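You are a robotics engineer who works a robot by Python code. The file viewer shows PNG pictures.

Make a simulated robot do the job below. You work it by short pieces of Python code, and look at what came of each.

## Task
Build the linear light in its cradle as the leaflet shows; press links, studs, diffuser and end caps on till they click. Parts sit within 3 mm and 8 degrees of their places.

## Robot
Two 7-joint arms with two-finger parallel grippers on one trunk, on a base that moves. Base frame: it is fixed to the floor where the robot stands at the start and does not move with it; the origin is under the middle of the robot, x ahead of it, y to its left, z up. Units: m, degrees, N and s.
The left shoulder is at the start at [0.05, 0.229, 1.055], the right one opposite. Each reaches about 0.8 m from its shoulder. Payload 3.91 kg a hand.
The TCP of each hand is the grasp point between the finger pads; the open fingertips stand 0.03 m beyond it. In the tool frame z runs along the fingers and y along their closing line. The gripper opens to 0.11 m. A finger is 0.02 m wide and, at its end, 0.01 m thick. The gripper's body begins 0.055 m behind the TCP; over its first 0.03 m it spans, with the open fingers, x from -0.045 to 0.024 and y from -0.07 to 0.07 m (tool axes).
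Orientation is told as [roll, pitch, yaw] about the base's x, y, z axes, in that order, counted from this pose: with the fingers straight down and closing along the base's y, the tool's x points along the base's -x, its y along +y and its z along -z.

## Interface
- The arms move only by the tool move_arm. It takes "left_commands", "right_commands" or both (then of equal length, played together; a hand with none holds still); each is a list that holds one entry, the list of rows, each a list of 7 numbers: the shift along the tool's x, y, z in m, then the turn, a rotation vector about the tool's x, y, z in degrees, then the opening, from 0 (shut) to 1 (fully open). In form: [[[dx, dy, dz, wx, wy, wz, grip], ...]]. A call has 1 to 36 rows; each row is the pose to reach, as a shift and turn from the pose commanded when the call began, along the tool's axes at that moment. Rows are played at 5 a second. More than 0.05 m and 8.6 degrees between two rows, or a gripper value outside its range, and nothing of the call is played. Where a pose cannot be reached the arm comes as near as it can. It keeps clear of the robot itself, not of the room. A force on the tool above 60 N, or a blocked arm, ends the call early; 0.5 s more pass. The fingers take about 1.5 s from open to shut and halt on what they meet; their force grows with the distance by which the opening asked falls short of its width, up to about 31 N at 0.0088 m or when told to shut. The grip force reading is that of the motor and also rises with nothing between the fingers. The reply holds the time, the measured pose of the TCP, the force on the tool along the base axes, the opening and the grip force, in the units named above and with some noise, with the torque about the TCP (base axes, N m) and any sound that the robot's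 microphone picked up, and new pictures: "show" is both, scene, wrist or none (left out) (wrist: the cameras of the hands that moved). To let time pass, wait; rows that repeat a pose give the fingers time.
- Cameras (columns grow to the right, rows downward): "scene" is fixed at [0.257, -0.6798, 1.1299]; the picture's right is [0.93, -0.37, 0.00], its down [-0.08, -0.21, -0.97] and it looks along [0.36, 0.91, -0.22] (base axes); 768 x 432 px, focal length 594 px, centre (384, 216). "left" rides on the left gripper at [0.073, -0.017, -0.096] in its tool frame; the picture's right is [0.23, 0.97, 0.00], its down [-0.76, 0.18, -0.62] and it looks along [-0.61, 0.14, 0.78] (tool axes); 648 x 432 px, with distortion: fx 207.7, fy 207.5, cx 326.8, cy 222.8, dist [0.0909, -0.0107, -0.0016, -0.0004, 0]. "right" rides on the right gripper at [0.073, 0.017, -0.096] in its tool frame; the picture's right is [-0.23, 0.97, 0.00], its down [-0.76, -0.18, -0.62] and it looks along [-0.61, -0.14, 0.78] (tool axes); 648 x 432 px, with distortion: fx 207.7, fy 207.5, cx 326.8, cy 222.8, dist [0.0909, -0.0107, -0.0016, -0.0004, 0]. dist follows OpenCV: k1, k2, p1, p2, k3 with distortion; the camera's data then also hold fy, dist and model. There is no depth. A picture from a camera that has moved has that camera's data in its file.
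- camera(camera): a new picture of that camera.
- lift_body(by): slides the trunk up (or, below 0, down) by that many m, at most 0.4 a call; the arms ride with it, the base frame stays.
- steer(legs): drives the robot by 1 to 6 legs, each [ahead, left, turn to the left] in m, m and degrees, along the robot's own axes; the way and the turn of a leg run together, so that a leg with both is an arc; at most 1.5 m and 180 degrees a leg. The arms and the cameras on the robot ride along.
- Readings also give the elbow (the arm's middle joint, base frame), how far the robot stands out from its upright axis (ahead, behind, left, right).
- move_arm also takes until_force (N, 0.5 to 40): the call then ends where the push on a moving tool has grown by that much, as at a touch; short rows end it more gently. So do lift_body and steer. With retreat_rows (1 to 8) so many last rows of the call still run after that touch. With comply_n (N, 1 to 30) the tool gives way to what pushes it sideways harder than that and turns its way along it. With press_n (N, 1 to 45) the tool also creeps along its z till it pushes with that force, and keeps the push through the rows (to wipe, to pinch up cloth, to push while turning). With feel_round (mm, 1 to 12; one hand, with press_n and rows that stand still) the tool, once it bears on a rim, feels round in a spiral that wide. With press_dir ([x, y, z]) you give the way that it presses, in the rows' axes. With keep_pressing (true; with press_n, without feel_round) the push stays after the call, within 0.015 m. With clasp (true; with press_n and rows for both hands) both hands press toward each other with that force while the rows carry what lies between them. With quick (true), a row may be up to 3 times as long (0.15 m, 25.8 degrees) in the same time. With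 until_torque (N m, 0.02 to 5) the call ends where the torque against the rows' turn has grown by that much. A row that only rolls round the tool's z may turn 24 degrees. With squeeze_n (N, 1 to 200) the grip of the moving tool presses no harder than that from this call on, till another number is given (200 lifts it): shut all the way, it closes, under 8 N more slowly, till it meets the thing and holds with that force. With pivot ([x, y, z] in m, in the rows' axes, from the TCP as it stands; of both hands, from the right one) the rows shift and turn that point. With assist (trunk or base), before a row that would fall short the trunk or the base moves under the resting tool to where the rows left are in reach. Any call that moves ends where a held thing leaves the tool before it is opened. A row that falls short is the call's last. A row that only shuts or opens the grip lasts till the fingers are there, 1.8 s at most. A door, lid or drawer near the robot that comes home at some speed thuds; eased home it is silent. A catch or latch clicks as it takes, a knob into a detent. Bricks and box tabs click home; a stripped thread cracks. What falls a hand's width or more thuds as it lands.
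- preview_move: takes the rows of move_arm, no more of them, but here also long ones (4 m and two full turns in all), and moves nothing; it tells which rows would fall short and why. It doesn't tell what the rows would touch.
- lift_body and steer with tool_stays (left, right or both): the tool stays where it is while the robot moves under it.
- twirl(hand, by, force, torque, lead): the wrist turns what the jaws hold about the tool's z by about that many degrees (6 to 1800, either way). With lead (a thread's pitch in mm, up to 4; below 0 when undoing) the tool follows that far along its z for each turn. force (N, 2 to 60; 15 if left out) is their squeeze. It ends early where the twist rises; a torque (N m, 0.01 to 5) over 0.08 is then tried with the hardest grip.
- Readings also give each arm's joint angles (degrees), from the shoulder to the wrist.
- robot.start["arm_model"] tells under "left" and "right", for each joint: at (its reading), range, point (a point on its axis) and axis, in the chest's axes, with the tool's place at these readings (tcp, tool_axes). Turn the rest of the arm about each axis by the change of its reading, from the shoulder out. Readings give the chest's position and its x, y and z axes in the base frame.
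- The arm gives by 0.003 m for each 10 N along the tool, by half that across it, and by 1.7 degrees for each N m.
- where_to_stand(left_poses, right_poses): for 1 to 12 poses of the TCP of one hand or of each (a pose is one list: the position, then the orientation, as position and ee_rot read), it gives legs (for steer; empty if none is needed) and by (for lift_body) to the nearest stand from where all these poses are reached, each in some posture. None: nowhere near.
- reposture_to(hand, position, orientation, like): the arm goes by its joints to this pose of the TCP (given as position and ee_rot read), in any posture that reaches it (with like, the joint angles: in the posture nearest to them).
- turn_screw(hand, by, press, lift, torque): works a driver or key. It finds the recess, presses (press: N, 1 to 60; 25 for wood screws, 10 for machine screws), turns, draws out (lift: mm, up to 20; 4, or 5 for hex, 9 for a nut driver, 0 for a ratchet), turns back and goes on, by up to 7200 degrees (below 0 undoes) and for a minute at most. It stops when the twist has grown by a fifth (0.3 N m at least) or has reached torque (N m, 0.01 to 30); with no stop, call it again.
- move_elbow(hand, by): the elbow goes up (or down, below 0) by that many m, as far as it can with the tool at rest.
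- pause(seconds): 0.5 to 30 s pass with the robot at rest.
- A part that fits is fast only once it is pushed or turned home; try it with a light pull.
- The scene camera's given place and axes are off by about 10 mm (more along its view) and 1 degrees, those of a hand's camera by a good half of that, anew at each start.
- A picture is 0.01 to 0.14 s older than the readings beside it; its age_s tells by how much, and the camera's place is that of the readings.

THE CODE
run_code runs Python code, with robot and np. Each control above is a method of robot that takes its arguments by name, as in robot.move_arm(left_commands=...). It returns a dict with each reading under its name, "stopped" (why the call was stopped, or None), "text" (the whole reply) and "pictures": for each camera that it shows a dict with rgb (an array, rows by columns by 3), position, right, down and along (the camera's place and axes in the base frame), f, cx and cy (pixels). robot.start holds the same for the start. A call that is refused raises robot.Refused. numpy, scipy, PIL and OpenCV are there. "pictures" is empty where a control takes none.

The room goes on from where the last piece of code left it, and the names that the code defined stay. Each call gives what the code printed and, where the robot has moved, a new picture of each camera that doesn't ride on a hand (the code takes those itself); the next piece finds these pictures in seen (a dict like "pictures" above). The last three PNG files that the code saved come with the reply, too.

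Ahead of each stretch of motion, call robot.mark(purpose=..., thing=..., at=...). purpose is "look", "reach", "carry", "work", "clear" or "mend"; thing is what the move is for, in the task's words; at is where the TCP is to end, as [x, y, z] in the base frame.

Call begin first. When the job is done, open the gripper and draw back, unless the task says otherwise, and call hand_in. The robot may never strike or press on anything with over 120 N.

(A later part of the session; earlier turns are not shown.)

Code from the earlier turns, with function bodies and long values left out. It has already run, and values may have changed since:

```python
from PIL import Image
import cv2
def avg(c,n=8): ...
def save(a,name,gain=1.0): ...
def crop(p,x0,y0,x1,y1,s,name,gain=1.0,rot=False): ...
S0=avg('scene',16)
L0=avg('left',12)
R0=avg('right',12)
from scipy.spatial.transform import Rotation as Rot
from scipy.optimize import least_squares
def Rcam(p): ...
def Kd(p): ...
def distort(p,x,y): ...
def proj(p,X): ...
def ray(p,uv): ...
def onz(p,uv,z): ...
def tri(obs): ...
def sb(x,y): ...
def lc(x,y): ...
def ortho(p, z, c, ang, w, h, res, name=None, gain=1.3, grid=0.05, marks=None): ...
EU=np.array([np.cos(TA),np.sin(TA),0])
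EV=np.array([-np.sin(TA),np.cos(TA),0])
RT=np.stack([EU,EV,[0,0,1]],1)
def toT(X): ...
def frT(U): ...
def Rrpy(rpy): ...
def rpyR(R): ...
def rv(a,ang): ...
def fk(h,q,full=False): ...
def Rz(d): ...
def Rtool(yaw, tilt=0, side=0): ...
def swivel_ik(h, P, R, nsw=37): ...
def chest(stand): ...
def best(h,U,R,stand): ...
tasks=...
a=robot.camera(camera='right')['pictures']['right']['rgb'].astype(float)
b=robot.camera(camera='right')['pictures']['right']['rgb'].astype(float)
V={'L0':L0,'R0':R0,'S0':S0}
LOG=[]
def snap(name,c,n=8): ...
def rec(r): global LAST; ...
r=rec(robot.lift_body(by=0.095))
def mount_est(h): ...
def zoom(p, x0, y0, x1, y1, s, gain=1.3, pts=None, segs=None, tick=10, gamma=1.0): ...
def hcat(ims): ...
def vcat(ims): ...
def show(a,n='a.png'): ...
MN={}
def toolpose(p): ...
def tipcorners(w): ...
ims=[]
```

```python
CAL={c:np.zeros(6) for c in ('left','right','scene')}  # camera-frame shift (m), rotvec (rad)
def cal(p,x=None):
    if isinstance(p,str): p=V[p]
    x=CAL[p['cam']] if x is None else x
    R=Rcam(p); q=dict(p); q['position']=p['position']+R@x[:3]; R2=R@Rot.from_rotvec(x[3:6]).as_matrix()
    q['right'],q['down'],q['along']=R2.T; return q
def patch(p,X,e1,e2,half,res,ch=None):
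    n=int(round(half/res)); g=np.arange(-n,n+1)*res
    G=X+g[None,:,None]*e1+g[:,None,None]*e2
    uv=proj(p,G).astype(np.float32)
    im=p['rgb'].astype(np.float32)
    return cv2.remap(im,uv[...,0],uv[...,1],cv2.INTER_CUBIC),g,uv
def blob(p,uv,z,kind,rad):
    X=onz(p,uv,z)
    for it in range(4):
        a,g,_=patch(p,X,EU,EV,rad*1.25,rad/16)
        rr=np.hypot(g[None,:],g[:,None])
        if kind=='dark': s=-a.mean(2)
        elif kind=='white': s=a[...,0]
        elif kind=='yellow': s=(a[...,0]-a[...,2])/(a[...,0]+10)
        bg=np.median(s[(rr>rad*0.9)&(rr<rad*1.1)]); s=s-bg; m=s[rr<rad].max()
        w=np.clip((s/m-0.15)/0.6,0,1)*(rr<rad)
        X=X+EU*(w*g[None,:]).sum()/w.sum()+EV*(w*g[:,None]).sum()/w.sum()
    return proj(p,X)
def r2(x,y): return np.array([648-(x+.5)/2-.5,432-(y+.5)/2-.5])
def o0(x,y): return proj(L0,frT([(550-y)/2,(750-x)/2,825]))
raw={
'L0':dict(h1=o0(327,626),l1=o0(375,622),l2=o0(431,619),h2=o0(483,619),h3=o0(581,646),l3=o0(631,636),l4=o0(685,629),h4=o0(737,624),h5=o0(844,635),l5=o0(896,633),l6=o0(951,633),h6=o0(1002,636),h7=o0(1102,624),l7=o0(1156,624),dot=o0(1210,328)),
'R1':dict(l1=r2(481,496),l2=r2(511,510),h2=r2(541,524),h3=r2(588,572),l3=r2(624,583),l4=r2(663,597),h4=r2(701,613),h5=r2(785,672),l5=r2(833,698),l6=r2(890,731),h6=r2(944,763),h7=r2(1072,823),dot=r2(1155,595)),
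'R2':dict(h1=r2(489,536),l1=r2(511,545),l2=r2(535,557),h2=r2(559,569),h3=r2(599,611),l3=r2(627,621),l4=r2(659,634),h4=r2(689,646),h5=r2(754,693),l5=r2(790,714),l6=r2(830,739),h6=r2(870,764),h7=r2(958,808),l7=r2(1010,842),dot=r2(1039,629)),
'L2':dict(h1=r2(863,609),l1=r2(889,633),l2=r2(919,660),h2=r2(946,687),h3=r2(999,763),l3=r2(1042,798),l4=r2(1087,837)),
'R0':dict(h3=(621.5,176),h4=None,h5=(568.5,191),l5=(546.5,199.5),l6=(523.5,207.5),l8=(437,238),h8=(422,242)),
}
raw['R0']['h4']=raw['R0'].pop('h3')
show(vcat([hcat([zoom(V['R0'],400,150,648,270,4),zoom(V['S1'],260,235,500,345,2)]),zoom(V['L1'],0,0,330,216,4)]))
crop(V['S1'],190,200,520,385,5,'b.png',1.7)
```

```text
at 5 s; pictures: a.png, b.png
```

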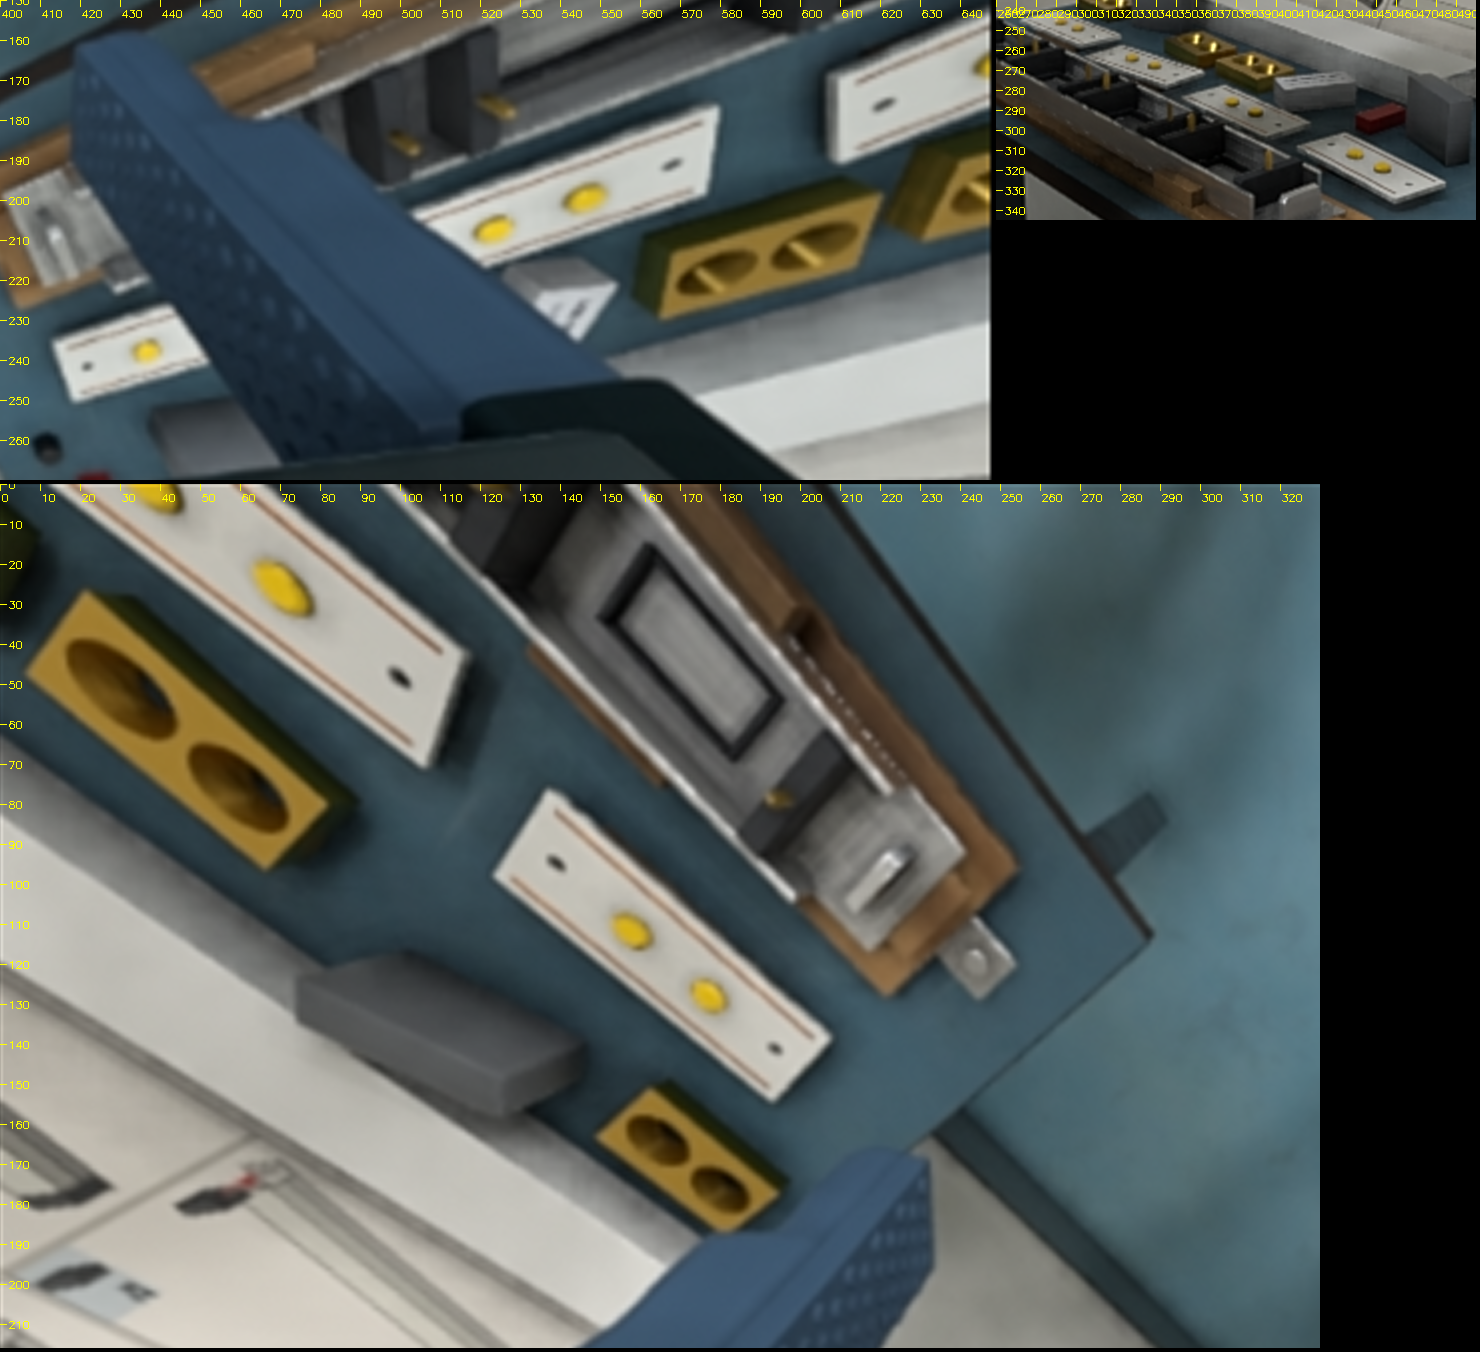

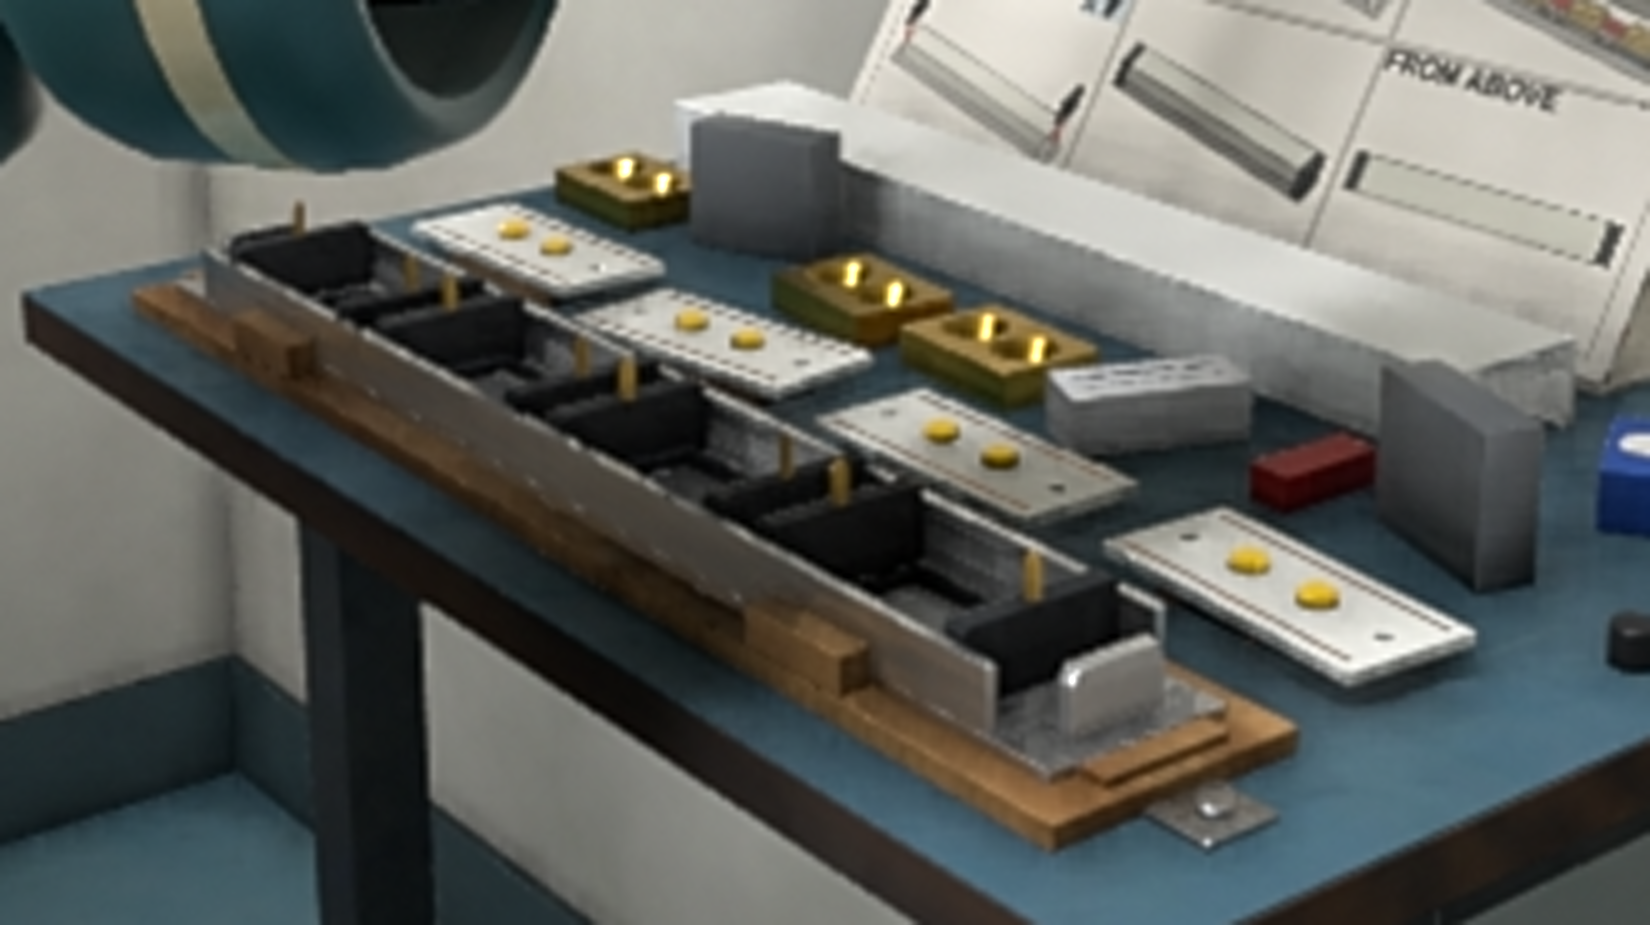

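```python
raw['R0']=dict(h4=(621,176),h5=(568,191),l5=(546.5,199.5),l6=(523.5,207.5),l8=(437,238),h8=(421.7,241.5))
raw['L1']=dict(h3=(100,48.5),l3=(70.7,26),h2=(139,94.5),l2=(158,112),l1=(177,128),h1=(194,141))
s1=lambda x,y:(190+(x+.5)/5-.5,200+(y+.5)/5-.5)
raw['S1']=dict(l1=s1(512,230),l2=s1(555,245),h2=s1(597,267),h3=s1(641,310),l3=s1(691,320),l4=s1(747,339),h4=s1(800,362),h5=s1(889,413),l5=s1(941,430),l6=s1(1000,455),h6=s1(1057,488),h7=s1(1188,537),l7=s1(1248,560),l8=s1(1317,594),h8=s1(1383,637),dot=sb(917,356))
OBS={}
def addblobs(vn,d):
    for k,uv in d.items():
        kind,rad,z={'h':('dark',.0065,.829),'l':('yellow',.011,.831),'d':('white',.0105,.84)}[k[0]]
        if vn[0]=='S' and k[0]=='h': rad=.008
        q=blob(cal(vn),np.array(uv,float),z,kind,rad)
        if np.linalg.norm(q-uv)>1.5: print('far',vn,k,q-uv)
        OBS[(vn,k)]=(q,{'h':.15,'l':.3,'d':.25}[k[0]])
for vn,d in raw.items(): addblobs(vn,d)
FING={'right':[((.01,.055,.03),(418.5,161.7)),((-.01,.055,.03),(417.3,189.5)),((.01,-.055,.03),(244.3,198.8)),((-.01,-.055,.03),(257.3,220.7))],
      'left':[((.01,.055,.03),(402.6,205.3)),((-.01,.055,.03),(389.5,226.5)),((.01,-.055,.03),(232.3,168.7)),((-.01,-.055,.03),(233.4,196))]}
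def toolcam(h,x=None):
    t,R=MN[h]; p=dict(V['L0' if h=='left' else 'R0']); p['position']=t; p['right'],p['down'],p['along']=R.T
    return cal(p,x)
PTS={}
def BA(fw=0.0,verbose=True,skip=()):
    obs={k:v for k,v in OBS.items() if k[0] not in skip}
    names=sorted({k for _,k in obs}); names=[n for n in names if sum(k==n for _,k in obs)>=2]
    views=sorted({v for v,_ in obs}); cams=['left','right','scene']
    X0=[tri([(cal(v),obs[(v,n)][0]) for v in views if (v,n) in obs])[0] for n in names]
    per={v:([i for i,n in enumerate(names) if (v,n) in obs],) for v in views}
    per={v:(ix,np.array([obs[(v,names[i])][0] for i in ix]),np.array([obs[(v,names[i])][1] for i in ix])) for v,(ix,) in per.items() if ix}
    def res(x,det=False):
        X=x[18:].reshape(-1,3); out=[];d={}
        for v,(ix,uv,sg) in per.items():
            c=cams.index(V[v]['cam']); e=proj(cal(v,x[6*c:6*c+6]),X[ix])-uv; d[v]=e; out.append((e/sg[:,None]).ravel())
        for c in range(3):
            k=1 if c<2 else 2; out.append(x[6*c:6*c+6]/np.r_[[.005*k]*3,[np.radians(.6*k)]*3])
        for c in range(2):
            F=FING[cams[c]]; e=proj(toolcam(cams[c],x[6*c:6*c+6]),[f[0] for f in F])-[f[1] for f in F]; d['F'+cams[c]]=e; out.append(fw*e.ravel())
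        return d if det else np.concatenate(out)
    x0=np.r_[np.concatenate([CAL[c] for c in cams]),np.ravel(X0)]
    s=least_squares(res,x0,loss='soft_l1',f_scale=2,x_scale=1e-3)
    sd=np.sqrt(np.diag(np.linalg.inv(s.jac.T@s.jac)))
    for i,c in enumerate(cams):
        CAL[c]=s.x[6*i:6*i+6]
        print(c,'mm',(CAL[c][:3]*1e3).round(2),'deg',np.degrees(CAL[c][3:]).round(3),'sd',(sd[6*i:6*i+3]*1e3).round(2),np.degrees(sd[6*i+3:6*i+6]).round(3))
    for i,n in enumerate(names): PTS[n]=s.x[18+3*i:21+3*i]
    d=res(s.x,True)
    print({v:round(float(np.sqrt((e**2).mean())),2) for v,e in d.items()})
    if verbose:
        for n in names:
            if len(n)<4: print(n,toT(PTS[n]).round(1),end='; ')
        print(); print('fingers',d['Fleft'].round(1).tolist(),d['Fright'].round(1).tolist())
    return d,per,names
BA(0);
```

```text
far S1 h3 [-5.5186 -1.8453]
left mm [5.59 6.46 1.47] deg [ 0.635  0.177 -0.484] sd [1.62 2.45 2.87] [0.08  0.229 0.258]
right mm [-7.17 -0.47  1.98] deg [-1.414  0.104  0.165] sd [1.94 2.62 3.02] [0.053 0.211 0.258]
scene mm [  5.46  -2.62 -12.22] deg [-0.873  0.25  -1.142] sd [4.46 6.64 5.14] [0.366 0.333 0.366]
{'L0': 0.16, 'L1': 0.09, 'L2': 0.15, 'R0': 0.15, 'R1': 0.32, 'R2': 0.28, 'S1': 0.84, 'Fleft': 10.33, 'Fright': 7.18}
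dot [ 113.5 -220.5  826.5]; h1 [-29.5 225.7 811.3]; h2 [-25.9 144.5 812.8]; h3 [-40.   93.6 814.3]; h4 [-27.7  13.  814.1]; h5 [-33.3 -42.6 814.3]; h6 [ -32.5 -123.1  814.7]; h7 [ -27.  -173.5  815.4]; h8 [ -34.6 -256.   817.6]; l1 [-28.  199.5 813.5]; l2 [-26.7 170.9 814. ]; l3 [-35.4  66.9 815.1]; l4 [-31.3  38.9 815.1]; l5 [-33.  -68.8 816.2]; l6 [-32.7 -97.1 816.4]; l7 [ -28.5 -199.8  817.5]; l8 [ -32.4 -229.8  819.2]; 
fingers [[-3.6, -14.5], [-2.5, -12.8], [1.4, -16.0], [1.7, -14.1]] [[4.9, -5.9], [3.9, -4.9], [11.4, -6.4], [10.5, -5.9]]
at 5 s; pictures: none, as the robot has not moved
```

```python
del OBS[('S1','h3')]
for c in CAL: CAL[c]=np.zeros(6)
BA(1.0);
show(vcat([hcat([zoom(V['R1'],0,170,260,432,3),zoom(V['R2'],0,150,400,400,2)]),hcat([zoom(V['L1'],0,140,220,330,3),zoom(V['L2'],0,60,220,330,3)])]))
```

```text
left mm [ 3.73 -2.74  5.72] deg [ 0.385  0.809 -0.609] sd [0.48 0.6  0.6 ] [0.073 0.087 0.047]
right mm [-2.66 -5.98  7.29] deg [-1.271  0.287 -0.062] sd [0.34 0.48 0.67] [0.057 0.065 0.05 ]
scene mm [  3.98  -7.51 -12.13] deg [-1.46   0.063 -0.452] sd [2.52 6.47 4.63] [0.369 0.17  0.352]
{'L0': 0.13, 'L1': 0.1, 'L2': 0.17, 'R0': 0.16, 'R1': 0.3, 'R2': 0.33, 'S1': 0.14, 'Fleft': 2.21, 'Fright': 1.8}
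dot [ 110.9 -216.1  818.7]; h1 [-35.6 227.  807.5]; h2 [-31.3 146.9 808.2]; h3 [-44.   96.1 807.6]; h4 [-32.3  16.5 809.3]; h5 [-37.6 -38.5 809.4]; h6 [ -36.1 -118.6  809.4]; h7 [ -30.2 -168.9  809.8]; h8 [ -35.4 -249.6  810.7]; l1 [-33.9 201.1 809.4]; l2 [-32.4 172.9 809.6]; l3 [-40.1  70.4 809.8]; l4 [-35.7  42.7 809.7]; l5 [-37.1 -64.6 811.3]; l6 [-36.6 -92.6 811.4]; l7 [ -31.8 -195.2  811.9]; l8 [ -33.7 -223.5  812.5]; 
fingers [[-1.3, -2.6], [-0.9, -1.4], [-1.4, -4.3], [-1.2, -2.6]] [[0.3, 2.4], [-0.5, 3.5], [1.1, 1.1], [1.4, 1.9]]
at 5 s; pictures: a.png
```

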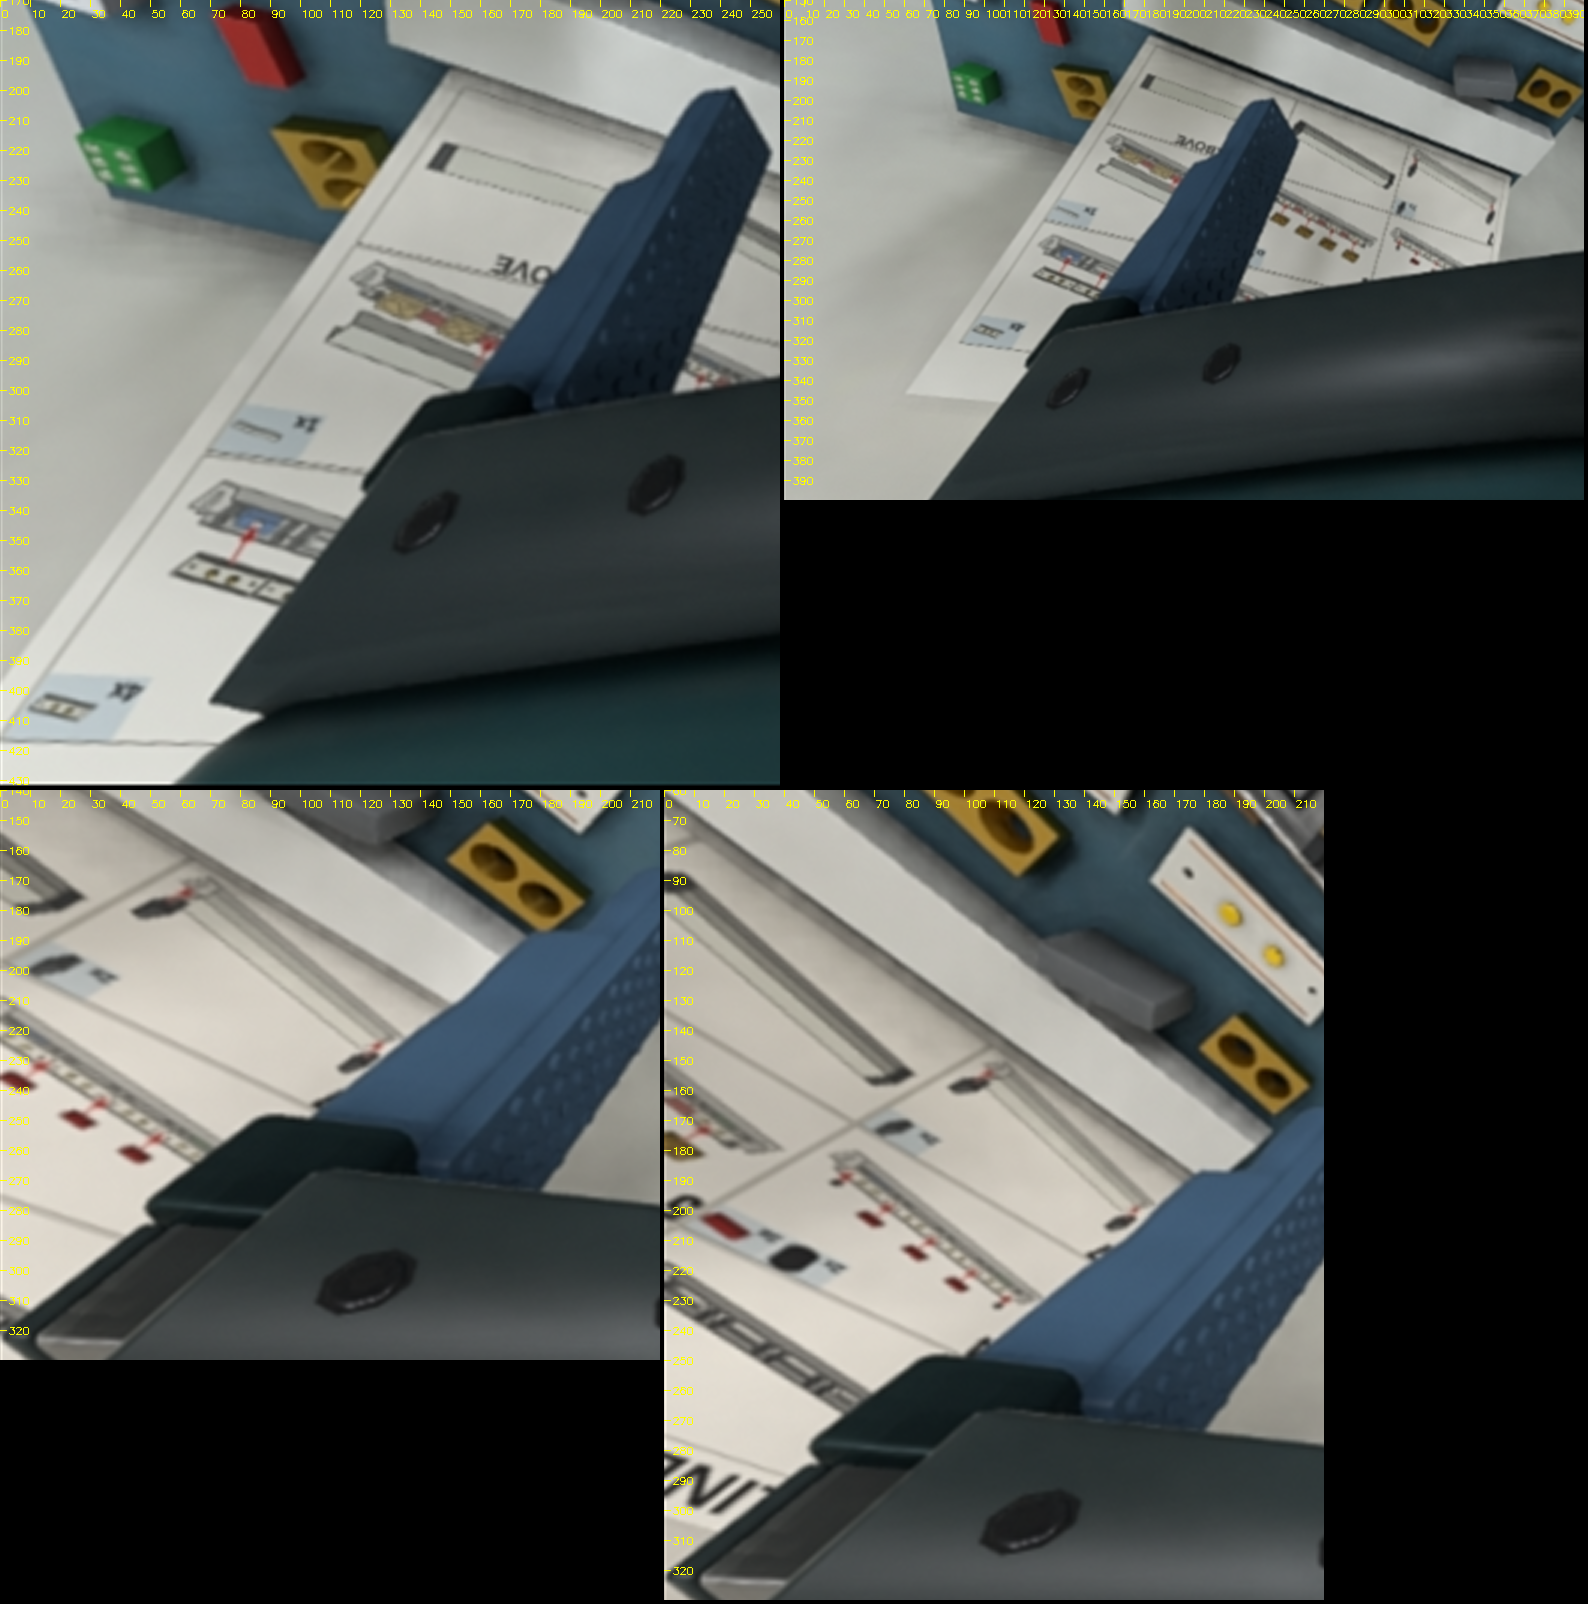

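```python
for v in ('R0','R1','R2','L0','L1','L2'): print(v,*[np.round(x,4) for x in (toolpose(V[v])[0],rpyR(toolpose(V[v])[1]))])
a1=lambda x,y:(355+(x+.5)/6-.5,90+(y+.5)/6-.5)
LP=[tri([(cal('S1'),a1(940,953)),(cal('R1'),(147,222.5)),(cal('R2'),(182,190.5))]),
 tri([(cal('S1'),a1(1173,268)),(cal('R1'),(41.5,400.5)),(cal('R2'),(116.5,313.5))]),
 tri([(cal('S1'),a1(117,665)),(cal('L1'),(119,230)),(cal('L2'),(152,204))]),
 tri([(cal('S1'),a1(295,785)),(cal('L1'),(53,179)),(cal('L2'),(101,158))]),
 tri([(cal('S1'),a1(263,460)),(cal('L2'),(98,224.5))])]
for X,e in LP: print(toT(X),e)
Q=np.array([x for x,_ in LP]); LC=Q.mean(0); n=np.linalg.svd(Q-LC)[2][2]; n*=np.sign(n[2]); print(n@RT,(Q-LC)@n)
LE1=np.cross([0,0,1],n); LE1/=np.linalg.norm(LE1); LE2=np.cross(LE1,n)
ims=[]
for v in ('S1','R1','R2','L1','L2','L0'):
    a,g,_=patch(cal(v),LC,LE1,LE2,0.26,0.001); ims.append(np.clip(a*1.3,0,255).astype(np.uint8)[:420])
show(vcat([hcat(ims[:3]),hcat(ims[3:])]))
```

```text
R0 [ 0.3674 -0.1991  1.016 ] [ 0.1373  0.0115 -0.027 ]
R1 [0.513  0.2124 1.0161] [ 0.109  -0.027  57.8041]
R2 [0.5123 0.2112 1.1107] [ 0.0537  0.0156 57.823 ]
L0 [0.3973 0.1247 1.0994] [ 0.0379 -0.0158  0.2256]
L1 [0.2539 0.4107 1.0988] [-0.0384  0.0173 57.8939]
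L2 [0.2541 0.411  1.1932] [ 0.0005 -0.0015 57.8805]
[ 197.5914 -128.1119  843.4091] [array([ 0.4, -0.5]), array([ 0.5, -0.6]), array([0.1, 0.1])]
[ 301.03   -113.2291 1027.7621] [array([ 0.5, -1.4]), array([ 1.6, -1.6]), array([ 0.6, -0.8])]
[201.903  256.3514 853.8268] [array([-0.1,  0.1]), array([0. , 0.2]), array([-0.2, -0.1])]
[191.6019 143.9057 834.8111] [array([ 0.1, -0.1]), array([-0.1, -0.2]), array([0.2, 0.1])]
[245.4737 227.5064 928.6731] [array([ 0., -0.]), array([ 0.1, -0. ])]
[-0.8707 -0.0017  0.4918] [-0.0003  0.0003  0.0004  0.0002 -0.0006]
at 5 s; pictures: a.png
```

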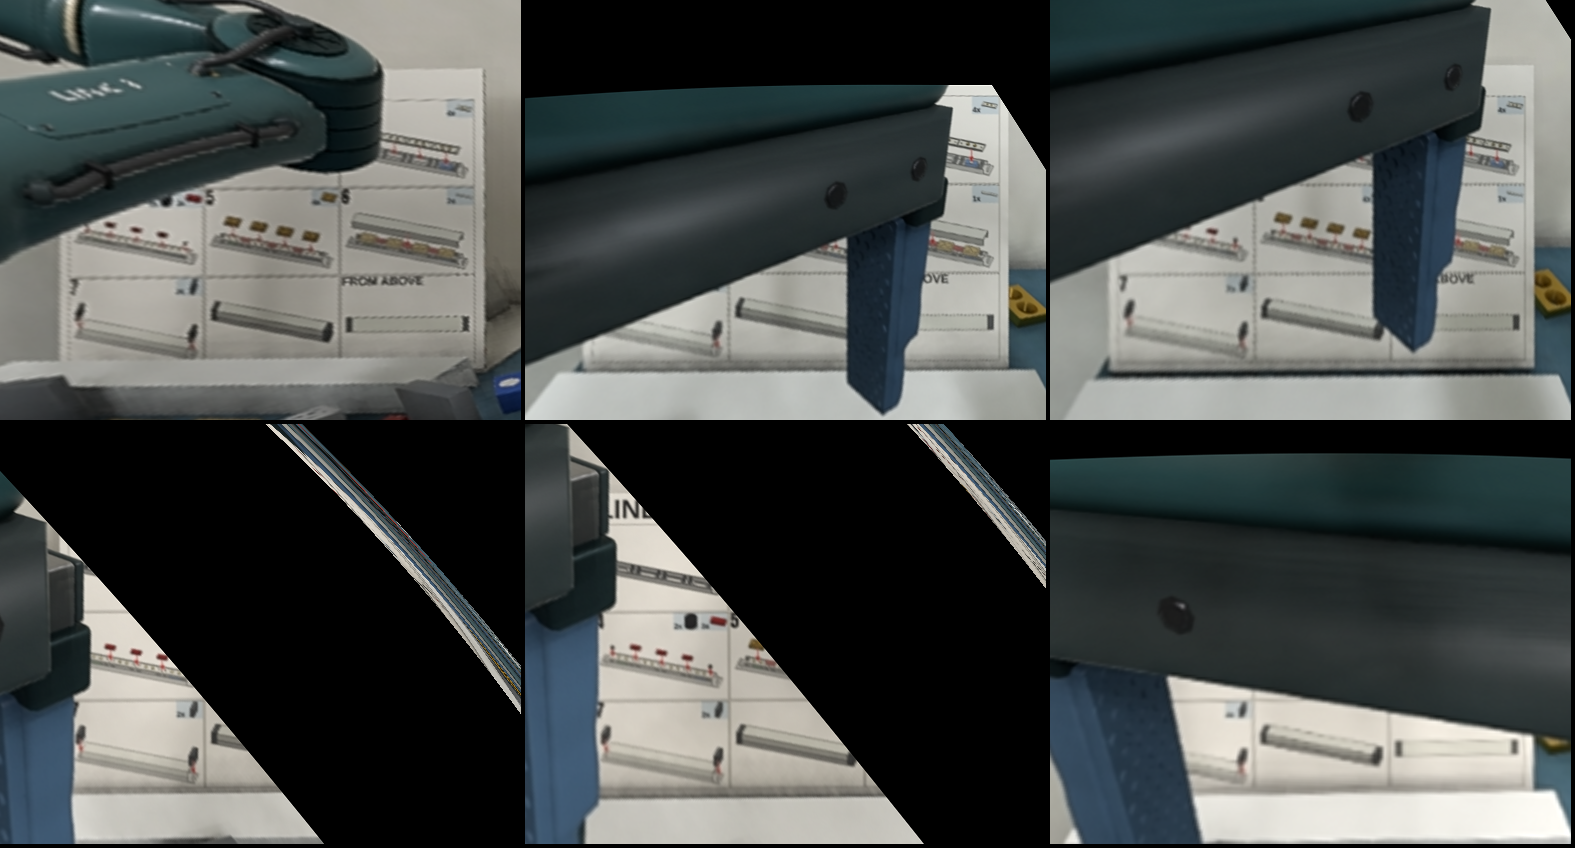

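```python
DV={}   # per view pose correction (base-frame shift, rotvec)
def cal(p,x=None,dv=None):
    if isinstance(p,str):
        if dv is None: dv=DV.get(p)
        p=V[p]
    x=CAL[p['cam']] if x is None else x
    R=Rcam(p); q=dict(p); q['position']=p['position']+R@x[:3]; R2=R@Rot.from_rotvec(x[3:6]).as_matrix()
    if dv is not None: q['position']=q['position']+dv[:3]; R2=Rot.from_rotvec(dv[3:]).as_matrix()@R2
    q['right'],q['down'],q['along']=R2.T; return q
def match(ref,p,X,e1,e2,half,res=0.0005,search=0.005,blur=2.0):
    a,g,_=patch(ref,X,e1,e2,half,res); b,g2,uv=patch(p,X,e1,e2,half+search,res)
    H,W=p['rgb'].shape[:2]
    if uv[...,0].min()<2 or uv[...,1].min()<2 or uv[...,0].max()>W-3 or uv[...,1].max()>H-3: return None
    if (X-p['position'])@p['along']<0.45*np.linalg.norm(X-p['position']): return None
    a=cv2.GaussianBlur(a.mean(2),(0,0),blur); b=cv2.GaussianBlur(b.mean(2),(0,0),blur)
    k=int(2*blur); c=cv2.matchTemplate(b,a[k:-k,k:-k],cv2.TM_CCOEFF_NORMED)[k:-k,k:-k]
    i,j=np.unravel_index(c.argmax(),c.shape)
    if min(i,j)<1 or i>c.shape[0]-2 or j>c.shape[1]-2: return None
    gx=(c[i,j+1]-c[i,j-1])/2; gy=(c[i+1,j]-c[i-1,j])/2
    Hs=np.array([[c[i,j+1]+c[i,j-1]-2*c[i,j],(c[i+1,j+1]+c[i-1,j-1]-c[i+1,j-1]-c[i-1,j+1])/4],[0,c[i+1,j]+c[i-1,j]-2*c[i,j]]]); Hs[1,0]=Hs[0,1]
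    ev=np.linalg.eigvalsh(-Hs)
    if ev[0]<0.2*ev[1] or ev[0]<=0: return None
    d=-np.linalg.solve(Hs,[gx,gy]); m=(c.shape[0]-1)/2
    return X+e1*(j+d[0]-m)*res+e2*(i+d[1]-m)*res,c[i,j]
a,g,_=patch(cal('S2'),LC,LE1,LE2,0.26,0.001)
gr=cv2.GaussianBlur(a.mean(2),(0,0),1.5); mask=np.zeros(gr.shape,np.uint8); mask[75:355,72:472]=1
cs=cv2.goodFeaturesToTrack(gr,70,0.03,16,mask=mask,blockSize=11).reshape(-1,2)
LEAF={f'leaf{i}':LC+LE1*g[int(c[0])]+LE2*g[int(c[1])] for i,c in enumerate(cs)}
def addleaf(vn):
    n=0
    for k,X in LEAF.items():
        m=match(cal('S2'),cal(vn),X,LE1,LE2,0.012)
        if m and m[1]>0.9:
            OBS[(vn,k)]=(proj(cal(vn),m[0]),0.25); OBS[('S2',k)]=(proj(cal('S2'),X),0.25); n+=1
    return n
print({v:addleaf(v) for v in ('R0','R1','R2','L0','L1','L2')})
from scipy.sparse import lil_matrix
FG=np.array([0.01,0.055,0.03])
def BA(fw=1.0,verbose=True,skip=(),sp=0.0006,sr=0.04,fsd=(0.0005,0.0005,0.0005)):
    global FG
    obs={k:v for k,v in OBS.items() if k[0] not in skip}
    names=sorted({k for _,k in obs}); names=[n for n in names if sum(k==n for _,k in obs)>=2]
    views=sorted({v for v,_ in obs}); cams=['left','right','scene']; hv=[v for v in views if V[v]['cam']!='scene']
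    X0=[tri([(cal(v),obs[(v,n)][0]) for v in views if (v,n) in obs])[0] for n in names]
    per={v:[i for i,n in enumerate(names) if (v,n) in obs] for v in views}
    per={v:(ix,np.array([obs[(v,names[i])][0] for i in ix]),np.array([obs[(v,names[i])][1] for i in ix])) for v,ix in per.items() if ix}
    o=21+6*len(hv)
    def res(x,det=False):
        X=x[o:].reshape(-1,3); out=[];d={}; dv=x[21:o].reshape(-1,6)
        for v,(ix,uv,sg) in per.items():
            c=cams.index(V[v]['cam']); e=proj(cal(v,x[6*c:6*c+6],dv[hv.index(v)] if v in hv else None),X[ix])-uv; d[v]=e; out.append((e/sg[:,None]).ravel())
        for c in range(2):
            F=FING[cams[c]]; e=proj(toolcam(cams[c],x[6*c:6*c+6]),np.array([f[0] for f in F])*x[18:21]/[.01,.055,.03])-[f[1] for f in F]; d['F'+cams[c]]=e; out.append(fw*e.ravel())
        out=np.concatenate(out); out=np.sign(out)*np.sqrt(8*(np.sqrt(1+out**2/4)-1))
        pr=[x[6*c:6*c+6]/np.r_[[.005*k]*3,[np.radians(.6*k)]*3] for c,k in enumerate((1,1,2))]
        pr+=[(x[18:21]-[.01,.055,.03])/fsd,(dv/np.r_[[sp]*3,[np.radians(sr)]*3]).ravel()]
        return d if det else np.concatenate([out]+pr)
    x0=np.r_[np.concatenate([CAL[c] for c in cams]),FG,np.concatenate([DV.get(v,np.zeros(6)) for v in hv]),np.ravel(X0)]
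    s=least_squares(res,x0,x_scale=1e-3,max_nfev=25)
    sd=np.sqrt(np.diag(np.linalg.inv(s.jac.T@s.jac)))
    for i,c in enumerate(cams):
        CAL[c]=s.x[6*i:6*i+6]
        print(c,'mm',(CAL[c][:3]*1e3).round(2),'deg',np.degrees(CAL[c][3:]).round(3),'sd',(sd[6*i:6*i+3]*1e3).round(2),np.degrees(sd[6*i+3:6*i+6]).round(3))
    FG=s.x[18:21]; print('finger',FG*1e3)
    for i,v in enumerate(hv): DV[v]=s.x[21+6*i:27+6*i]
    for i,n in enumerate(names): PTS[n]=s.x[o+3*i:o+3+3*i]
    d=res(s.x,True)
    print({v:round(float(np.sqrt((e**2).mean())),2) for v,e in d.items()})
    if verbose:
        for n in names:
            if len(n)<4: print(n,toT(PTS[n]).round(1),end='; ')
        print(); print('fingers',d['Fleft'].round(1).tolist(),d['Fright'].round(1).tolist())
        print({v:(DV[v][:3]*1e3).round(1).tolist() for v in hv})
    return d,per,names
BA(0); BA(2.0,fsd=(.001,.001,.003));
```

```text
{'R0': 0, 'R1': 8, 'R2': 18, 'L0': 4, 'L1': 1, 'L2': 9}
left mm [ 2.37 -0.68 -0.25] deg [ 0.451  0.588 -0.241] sd [1.6  2.57 2.81] [0.138 0.207 0.244]
right mm [-3.07 -0.7   1.73] deg [-0.441  0.164  0.285] sd [2.26 2.71 3.01] [0.115 0.214 0.243]
scene mm [ -0.67  -5.67 -11.94] deg [-0.978  0.22  -0.335] sd [4.7  3.98 4.6 ] [0.133 0.303 0.171]
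finger [10. 55. 30.]
{'L0': 0.06, 'L1': 0.04, 'L2': 0.06, 'R0': 0.07, 'R1': 0.05, 'R2': 0.05, 'S1': 0.1, 'S2': 0.04, 'Fleft': 4.16, 'Fright': 3.23}
dot [ 104.3 -217.7  826.5]; h1 [-39.2 222.6 817.6]; h2 [-35.3 143.2 817.7]; h3 [-48.2  93.1 817.3]; h4 [-36.5  14.1 817.6]; h5 [-42.  -40.6 817.5]; h6 [ -41.1 -120.4  817.3]; h7 [ -35.6 -170.6  817.6]; h8 [ -41.  -250.2  817.3]; l1 [-37.6 196.9 819.2]; l2 [-36.2 169.  819.3]; l3 [-44.3  67.4 819.2]; l4 [-40.2  39.9 819.1]; l5 [-41.7 -66.5 819.2]; l6 [-41.4 -94.5 819.2]; l7 [ -37.2 -196.6  819.3]; l8 [ -39.2 -224.4  819.3]; 
fingers [[-1.7, -4.9], [-0.6, -4.3], [5.9, -3.8], [5.7, -3.4]] [[-3.2, -1.3], [-3.3, -0.8], [5.3, -2.3], [4.8, -1.9]]
{'L0': [0.0, 0.3, -0.1], 'L1': [0.2, -0.0, 0.2], 'L2': [-0.0, -0.2, -0.0], 'R0': [-0.1, -0.2, -0.1], 'R1': [-0.4, -0.5, 0.4], 'R2': [0.3, 0.7, -0.3]}
left mm [ 3.21 -2.79  2.09] deg [ 0.349  0.702 -0.421] sd [0.32 1.44 2.07] [0.112 0.098 0.068]
right mm [-2.27 -0.96  4.96] deg [-0.422  0.258  0.101] sd [0.38 1.44 2.1 ] [0.11  0.128 0.071]
scene mm [  2.87  -2.35 -11.04] deg [-0.941  0.011 -0.436] sd [2.28 3.06 2.27] [0.128 0.135 0.141]
finger [ 9.6401 55.6982 27.5945]
{'L0': 0.06, 'L1': 0.04, 'L2': 0.06, 'R0': 0.08, 'R1': 0.06, 'R2': 0.05, 'S1': 0.1, 'S2': 0.04, 'Fleft': 0.3, 'Fright': 0.19}
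dot [ 106.6 -216.2  823.2]; h1 [-38.7 224.5 814.1]; h2 [-34.5 145.  814.2]; h3 [-47.2  94.7 813.7]; h4 [-35.2  15.6 814. ]; h5 [-40.6 -39.3 814. ]; h6 [ -39.4 -119.3  813.7]; h7 [ -33.7 -169.6  814.1]; h8 [ -38.6 -249.2  813.7]; l1 [-37.  198.7 815.7]; l2 [-35.6 170.8 815.8]; l3 [-43.2  69.  815.5]; l4 [-39.   41.4 815.5]; l5 [-40.2 -65.3 815.7]; l6 [-39.8 -93.3 815.7]; l7 [ -35.2 -195.7  815.8]; l8 [ -36.9 -223.3  815.7]; 
fingers [[-0.4, 0.2], [0.6, 0.2], [-0.1, -0.2], [0.1, -0.3]] [[0.1, -0.1], [-0.3, 0.3], [0.2, -0.1], [0.0, 0.1]]
{'L0': [0.3, 0.3, -0.1], 'L1': [0.3, 0.2, 0.1], 'L2': [0.0, -0.1, 0.0], 'R0': [-0.2, -0.2, -0.1], 'R1': [-0.6, -0.7, 0.2], 'R2': [0.2, 0.6, -0.2]}
at 5 s; pictures: none, as the robot has not moved
```

```python
BA(2.0,fsd=(.001,.001,.001),verbose=False)
print(toT(PTS['h5']))
print('corner FL',*[toT(t) if i==0 else t for i,t in enumerate(tri([(cal('R1'),r2(196,662)),(cal('R2'),r2(297,683)),(cal('L2'),r2(707,657)),(cal('S1'),s1(22,296))]))])
print('corner FR',*[toT(t) if i==0 else t for i,t in enumerate(tri([(cal('S0'),sb(497,783)),(cal('L0'),lc(1558,771)),(cal('R0'),(358,195))]))])
ortho(cal('R2'),0.82,frT([90,-20,0])[:2],17,0.7,0.6,0.0005,'a.png',1.5);
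```

```text
left mm [ 3.22 -4.    3.32] deg [ 0.346  0.698 -0.416] sd [0.32 0.68 1.61] [0.112 0.098 0.068]
right mm [-2.26 -2.16  6.17] deg [-0.424  0.254  0.108] sd [0.39 0.68 1.66] [0.11  0.128 0.071]
scene mm [  2.61  -0.76 -10.6 ] deg [-0.943  0.019 -0.433] sd [2.26 2.56 2.22] [0.128 0.134 0.141]
finger [ 9.6621 55.8293 29.58  ]
{'L0': 0.06, 'L1': 0.04, 'L2': 0.06, 'R0': 0.08, 'R1': 0.06, 'R2': 0.05, 'S1': 0.1, 'S2': 0.04, 'Fleft': 0.3, 'Fright': 0.19}
[-40.777  -39.3324 812.375 ]
corner FL [-193.5955  282.7264  797.101 ] [array([-0.3, -0.7]), array([ 0.6, -0.6]), array([-0.4,  0.8]), array([-0.2,  0. ])]
corner FR [-185.9855 -314.1714  797.4854] [array([-0.7,  0.1]), array([ 0.6, -0.6]), array([-0.3,  1.2])]
at 5 s; pictures: a.png
```

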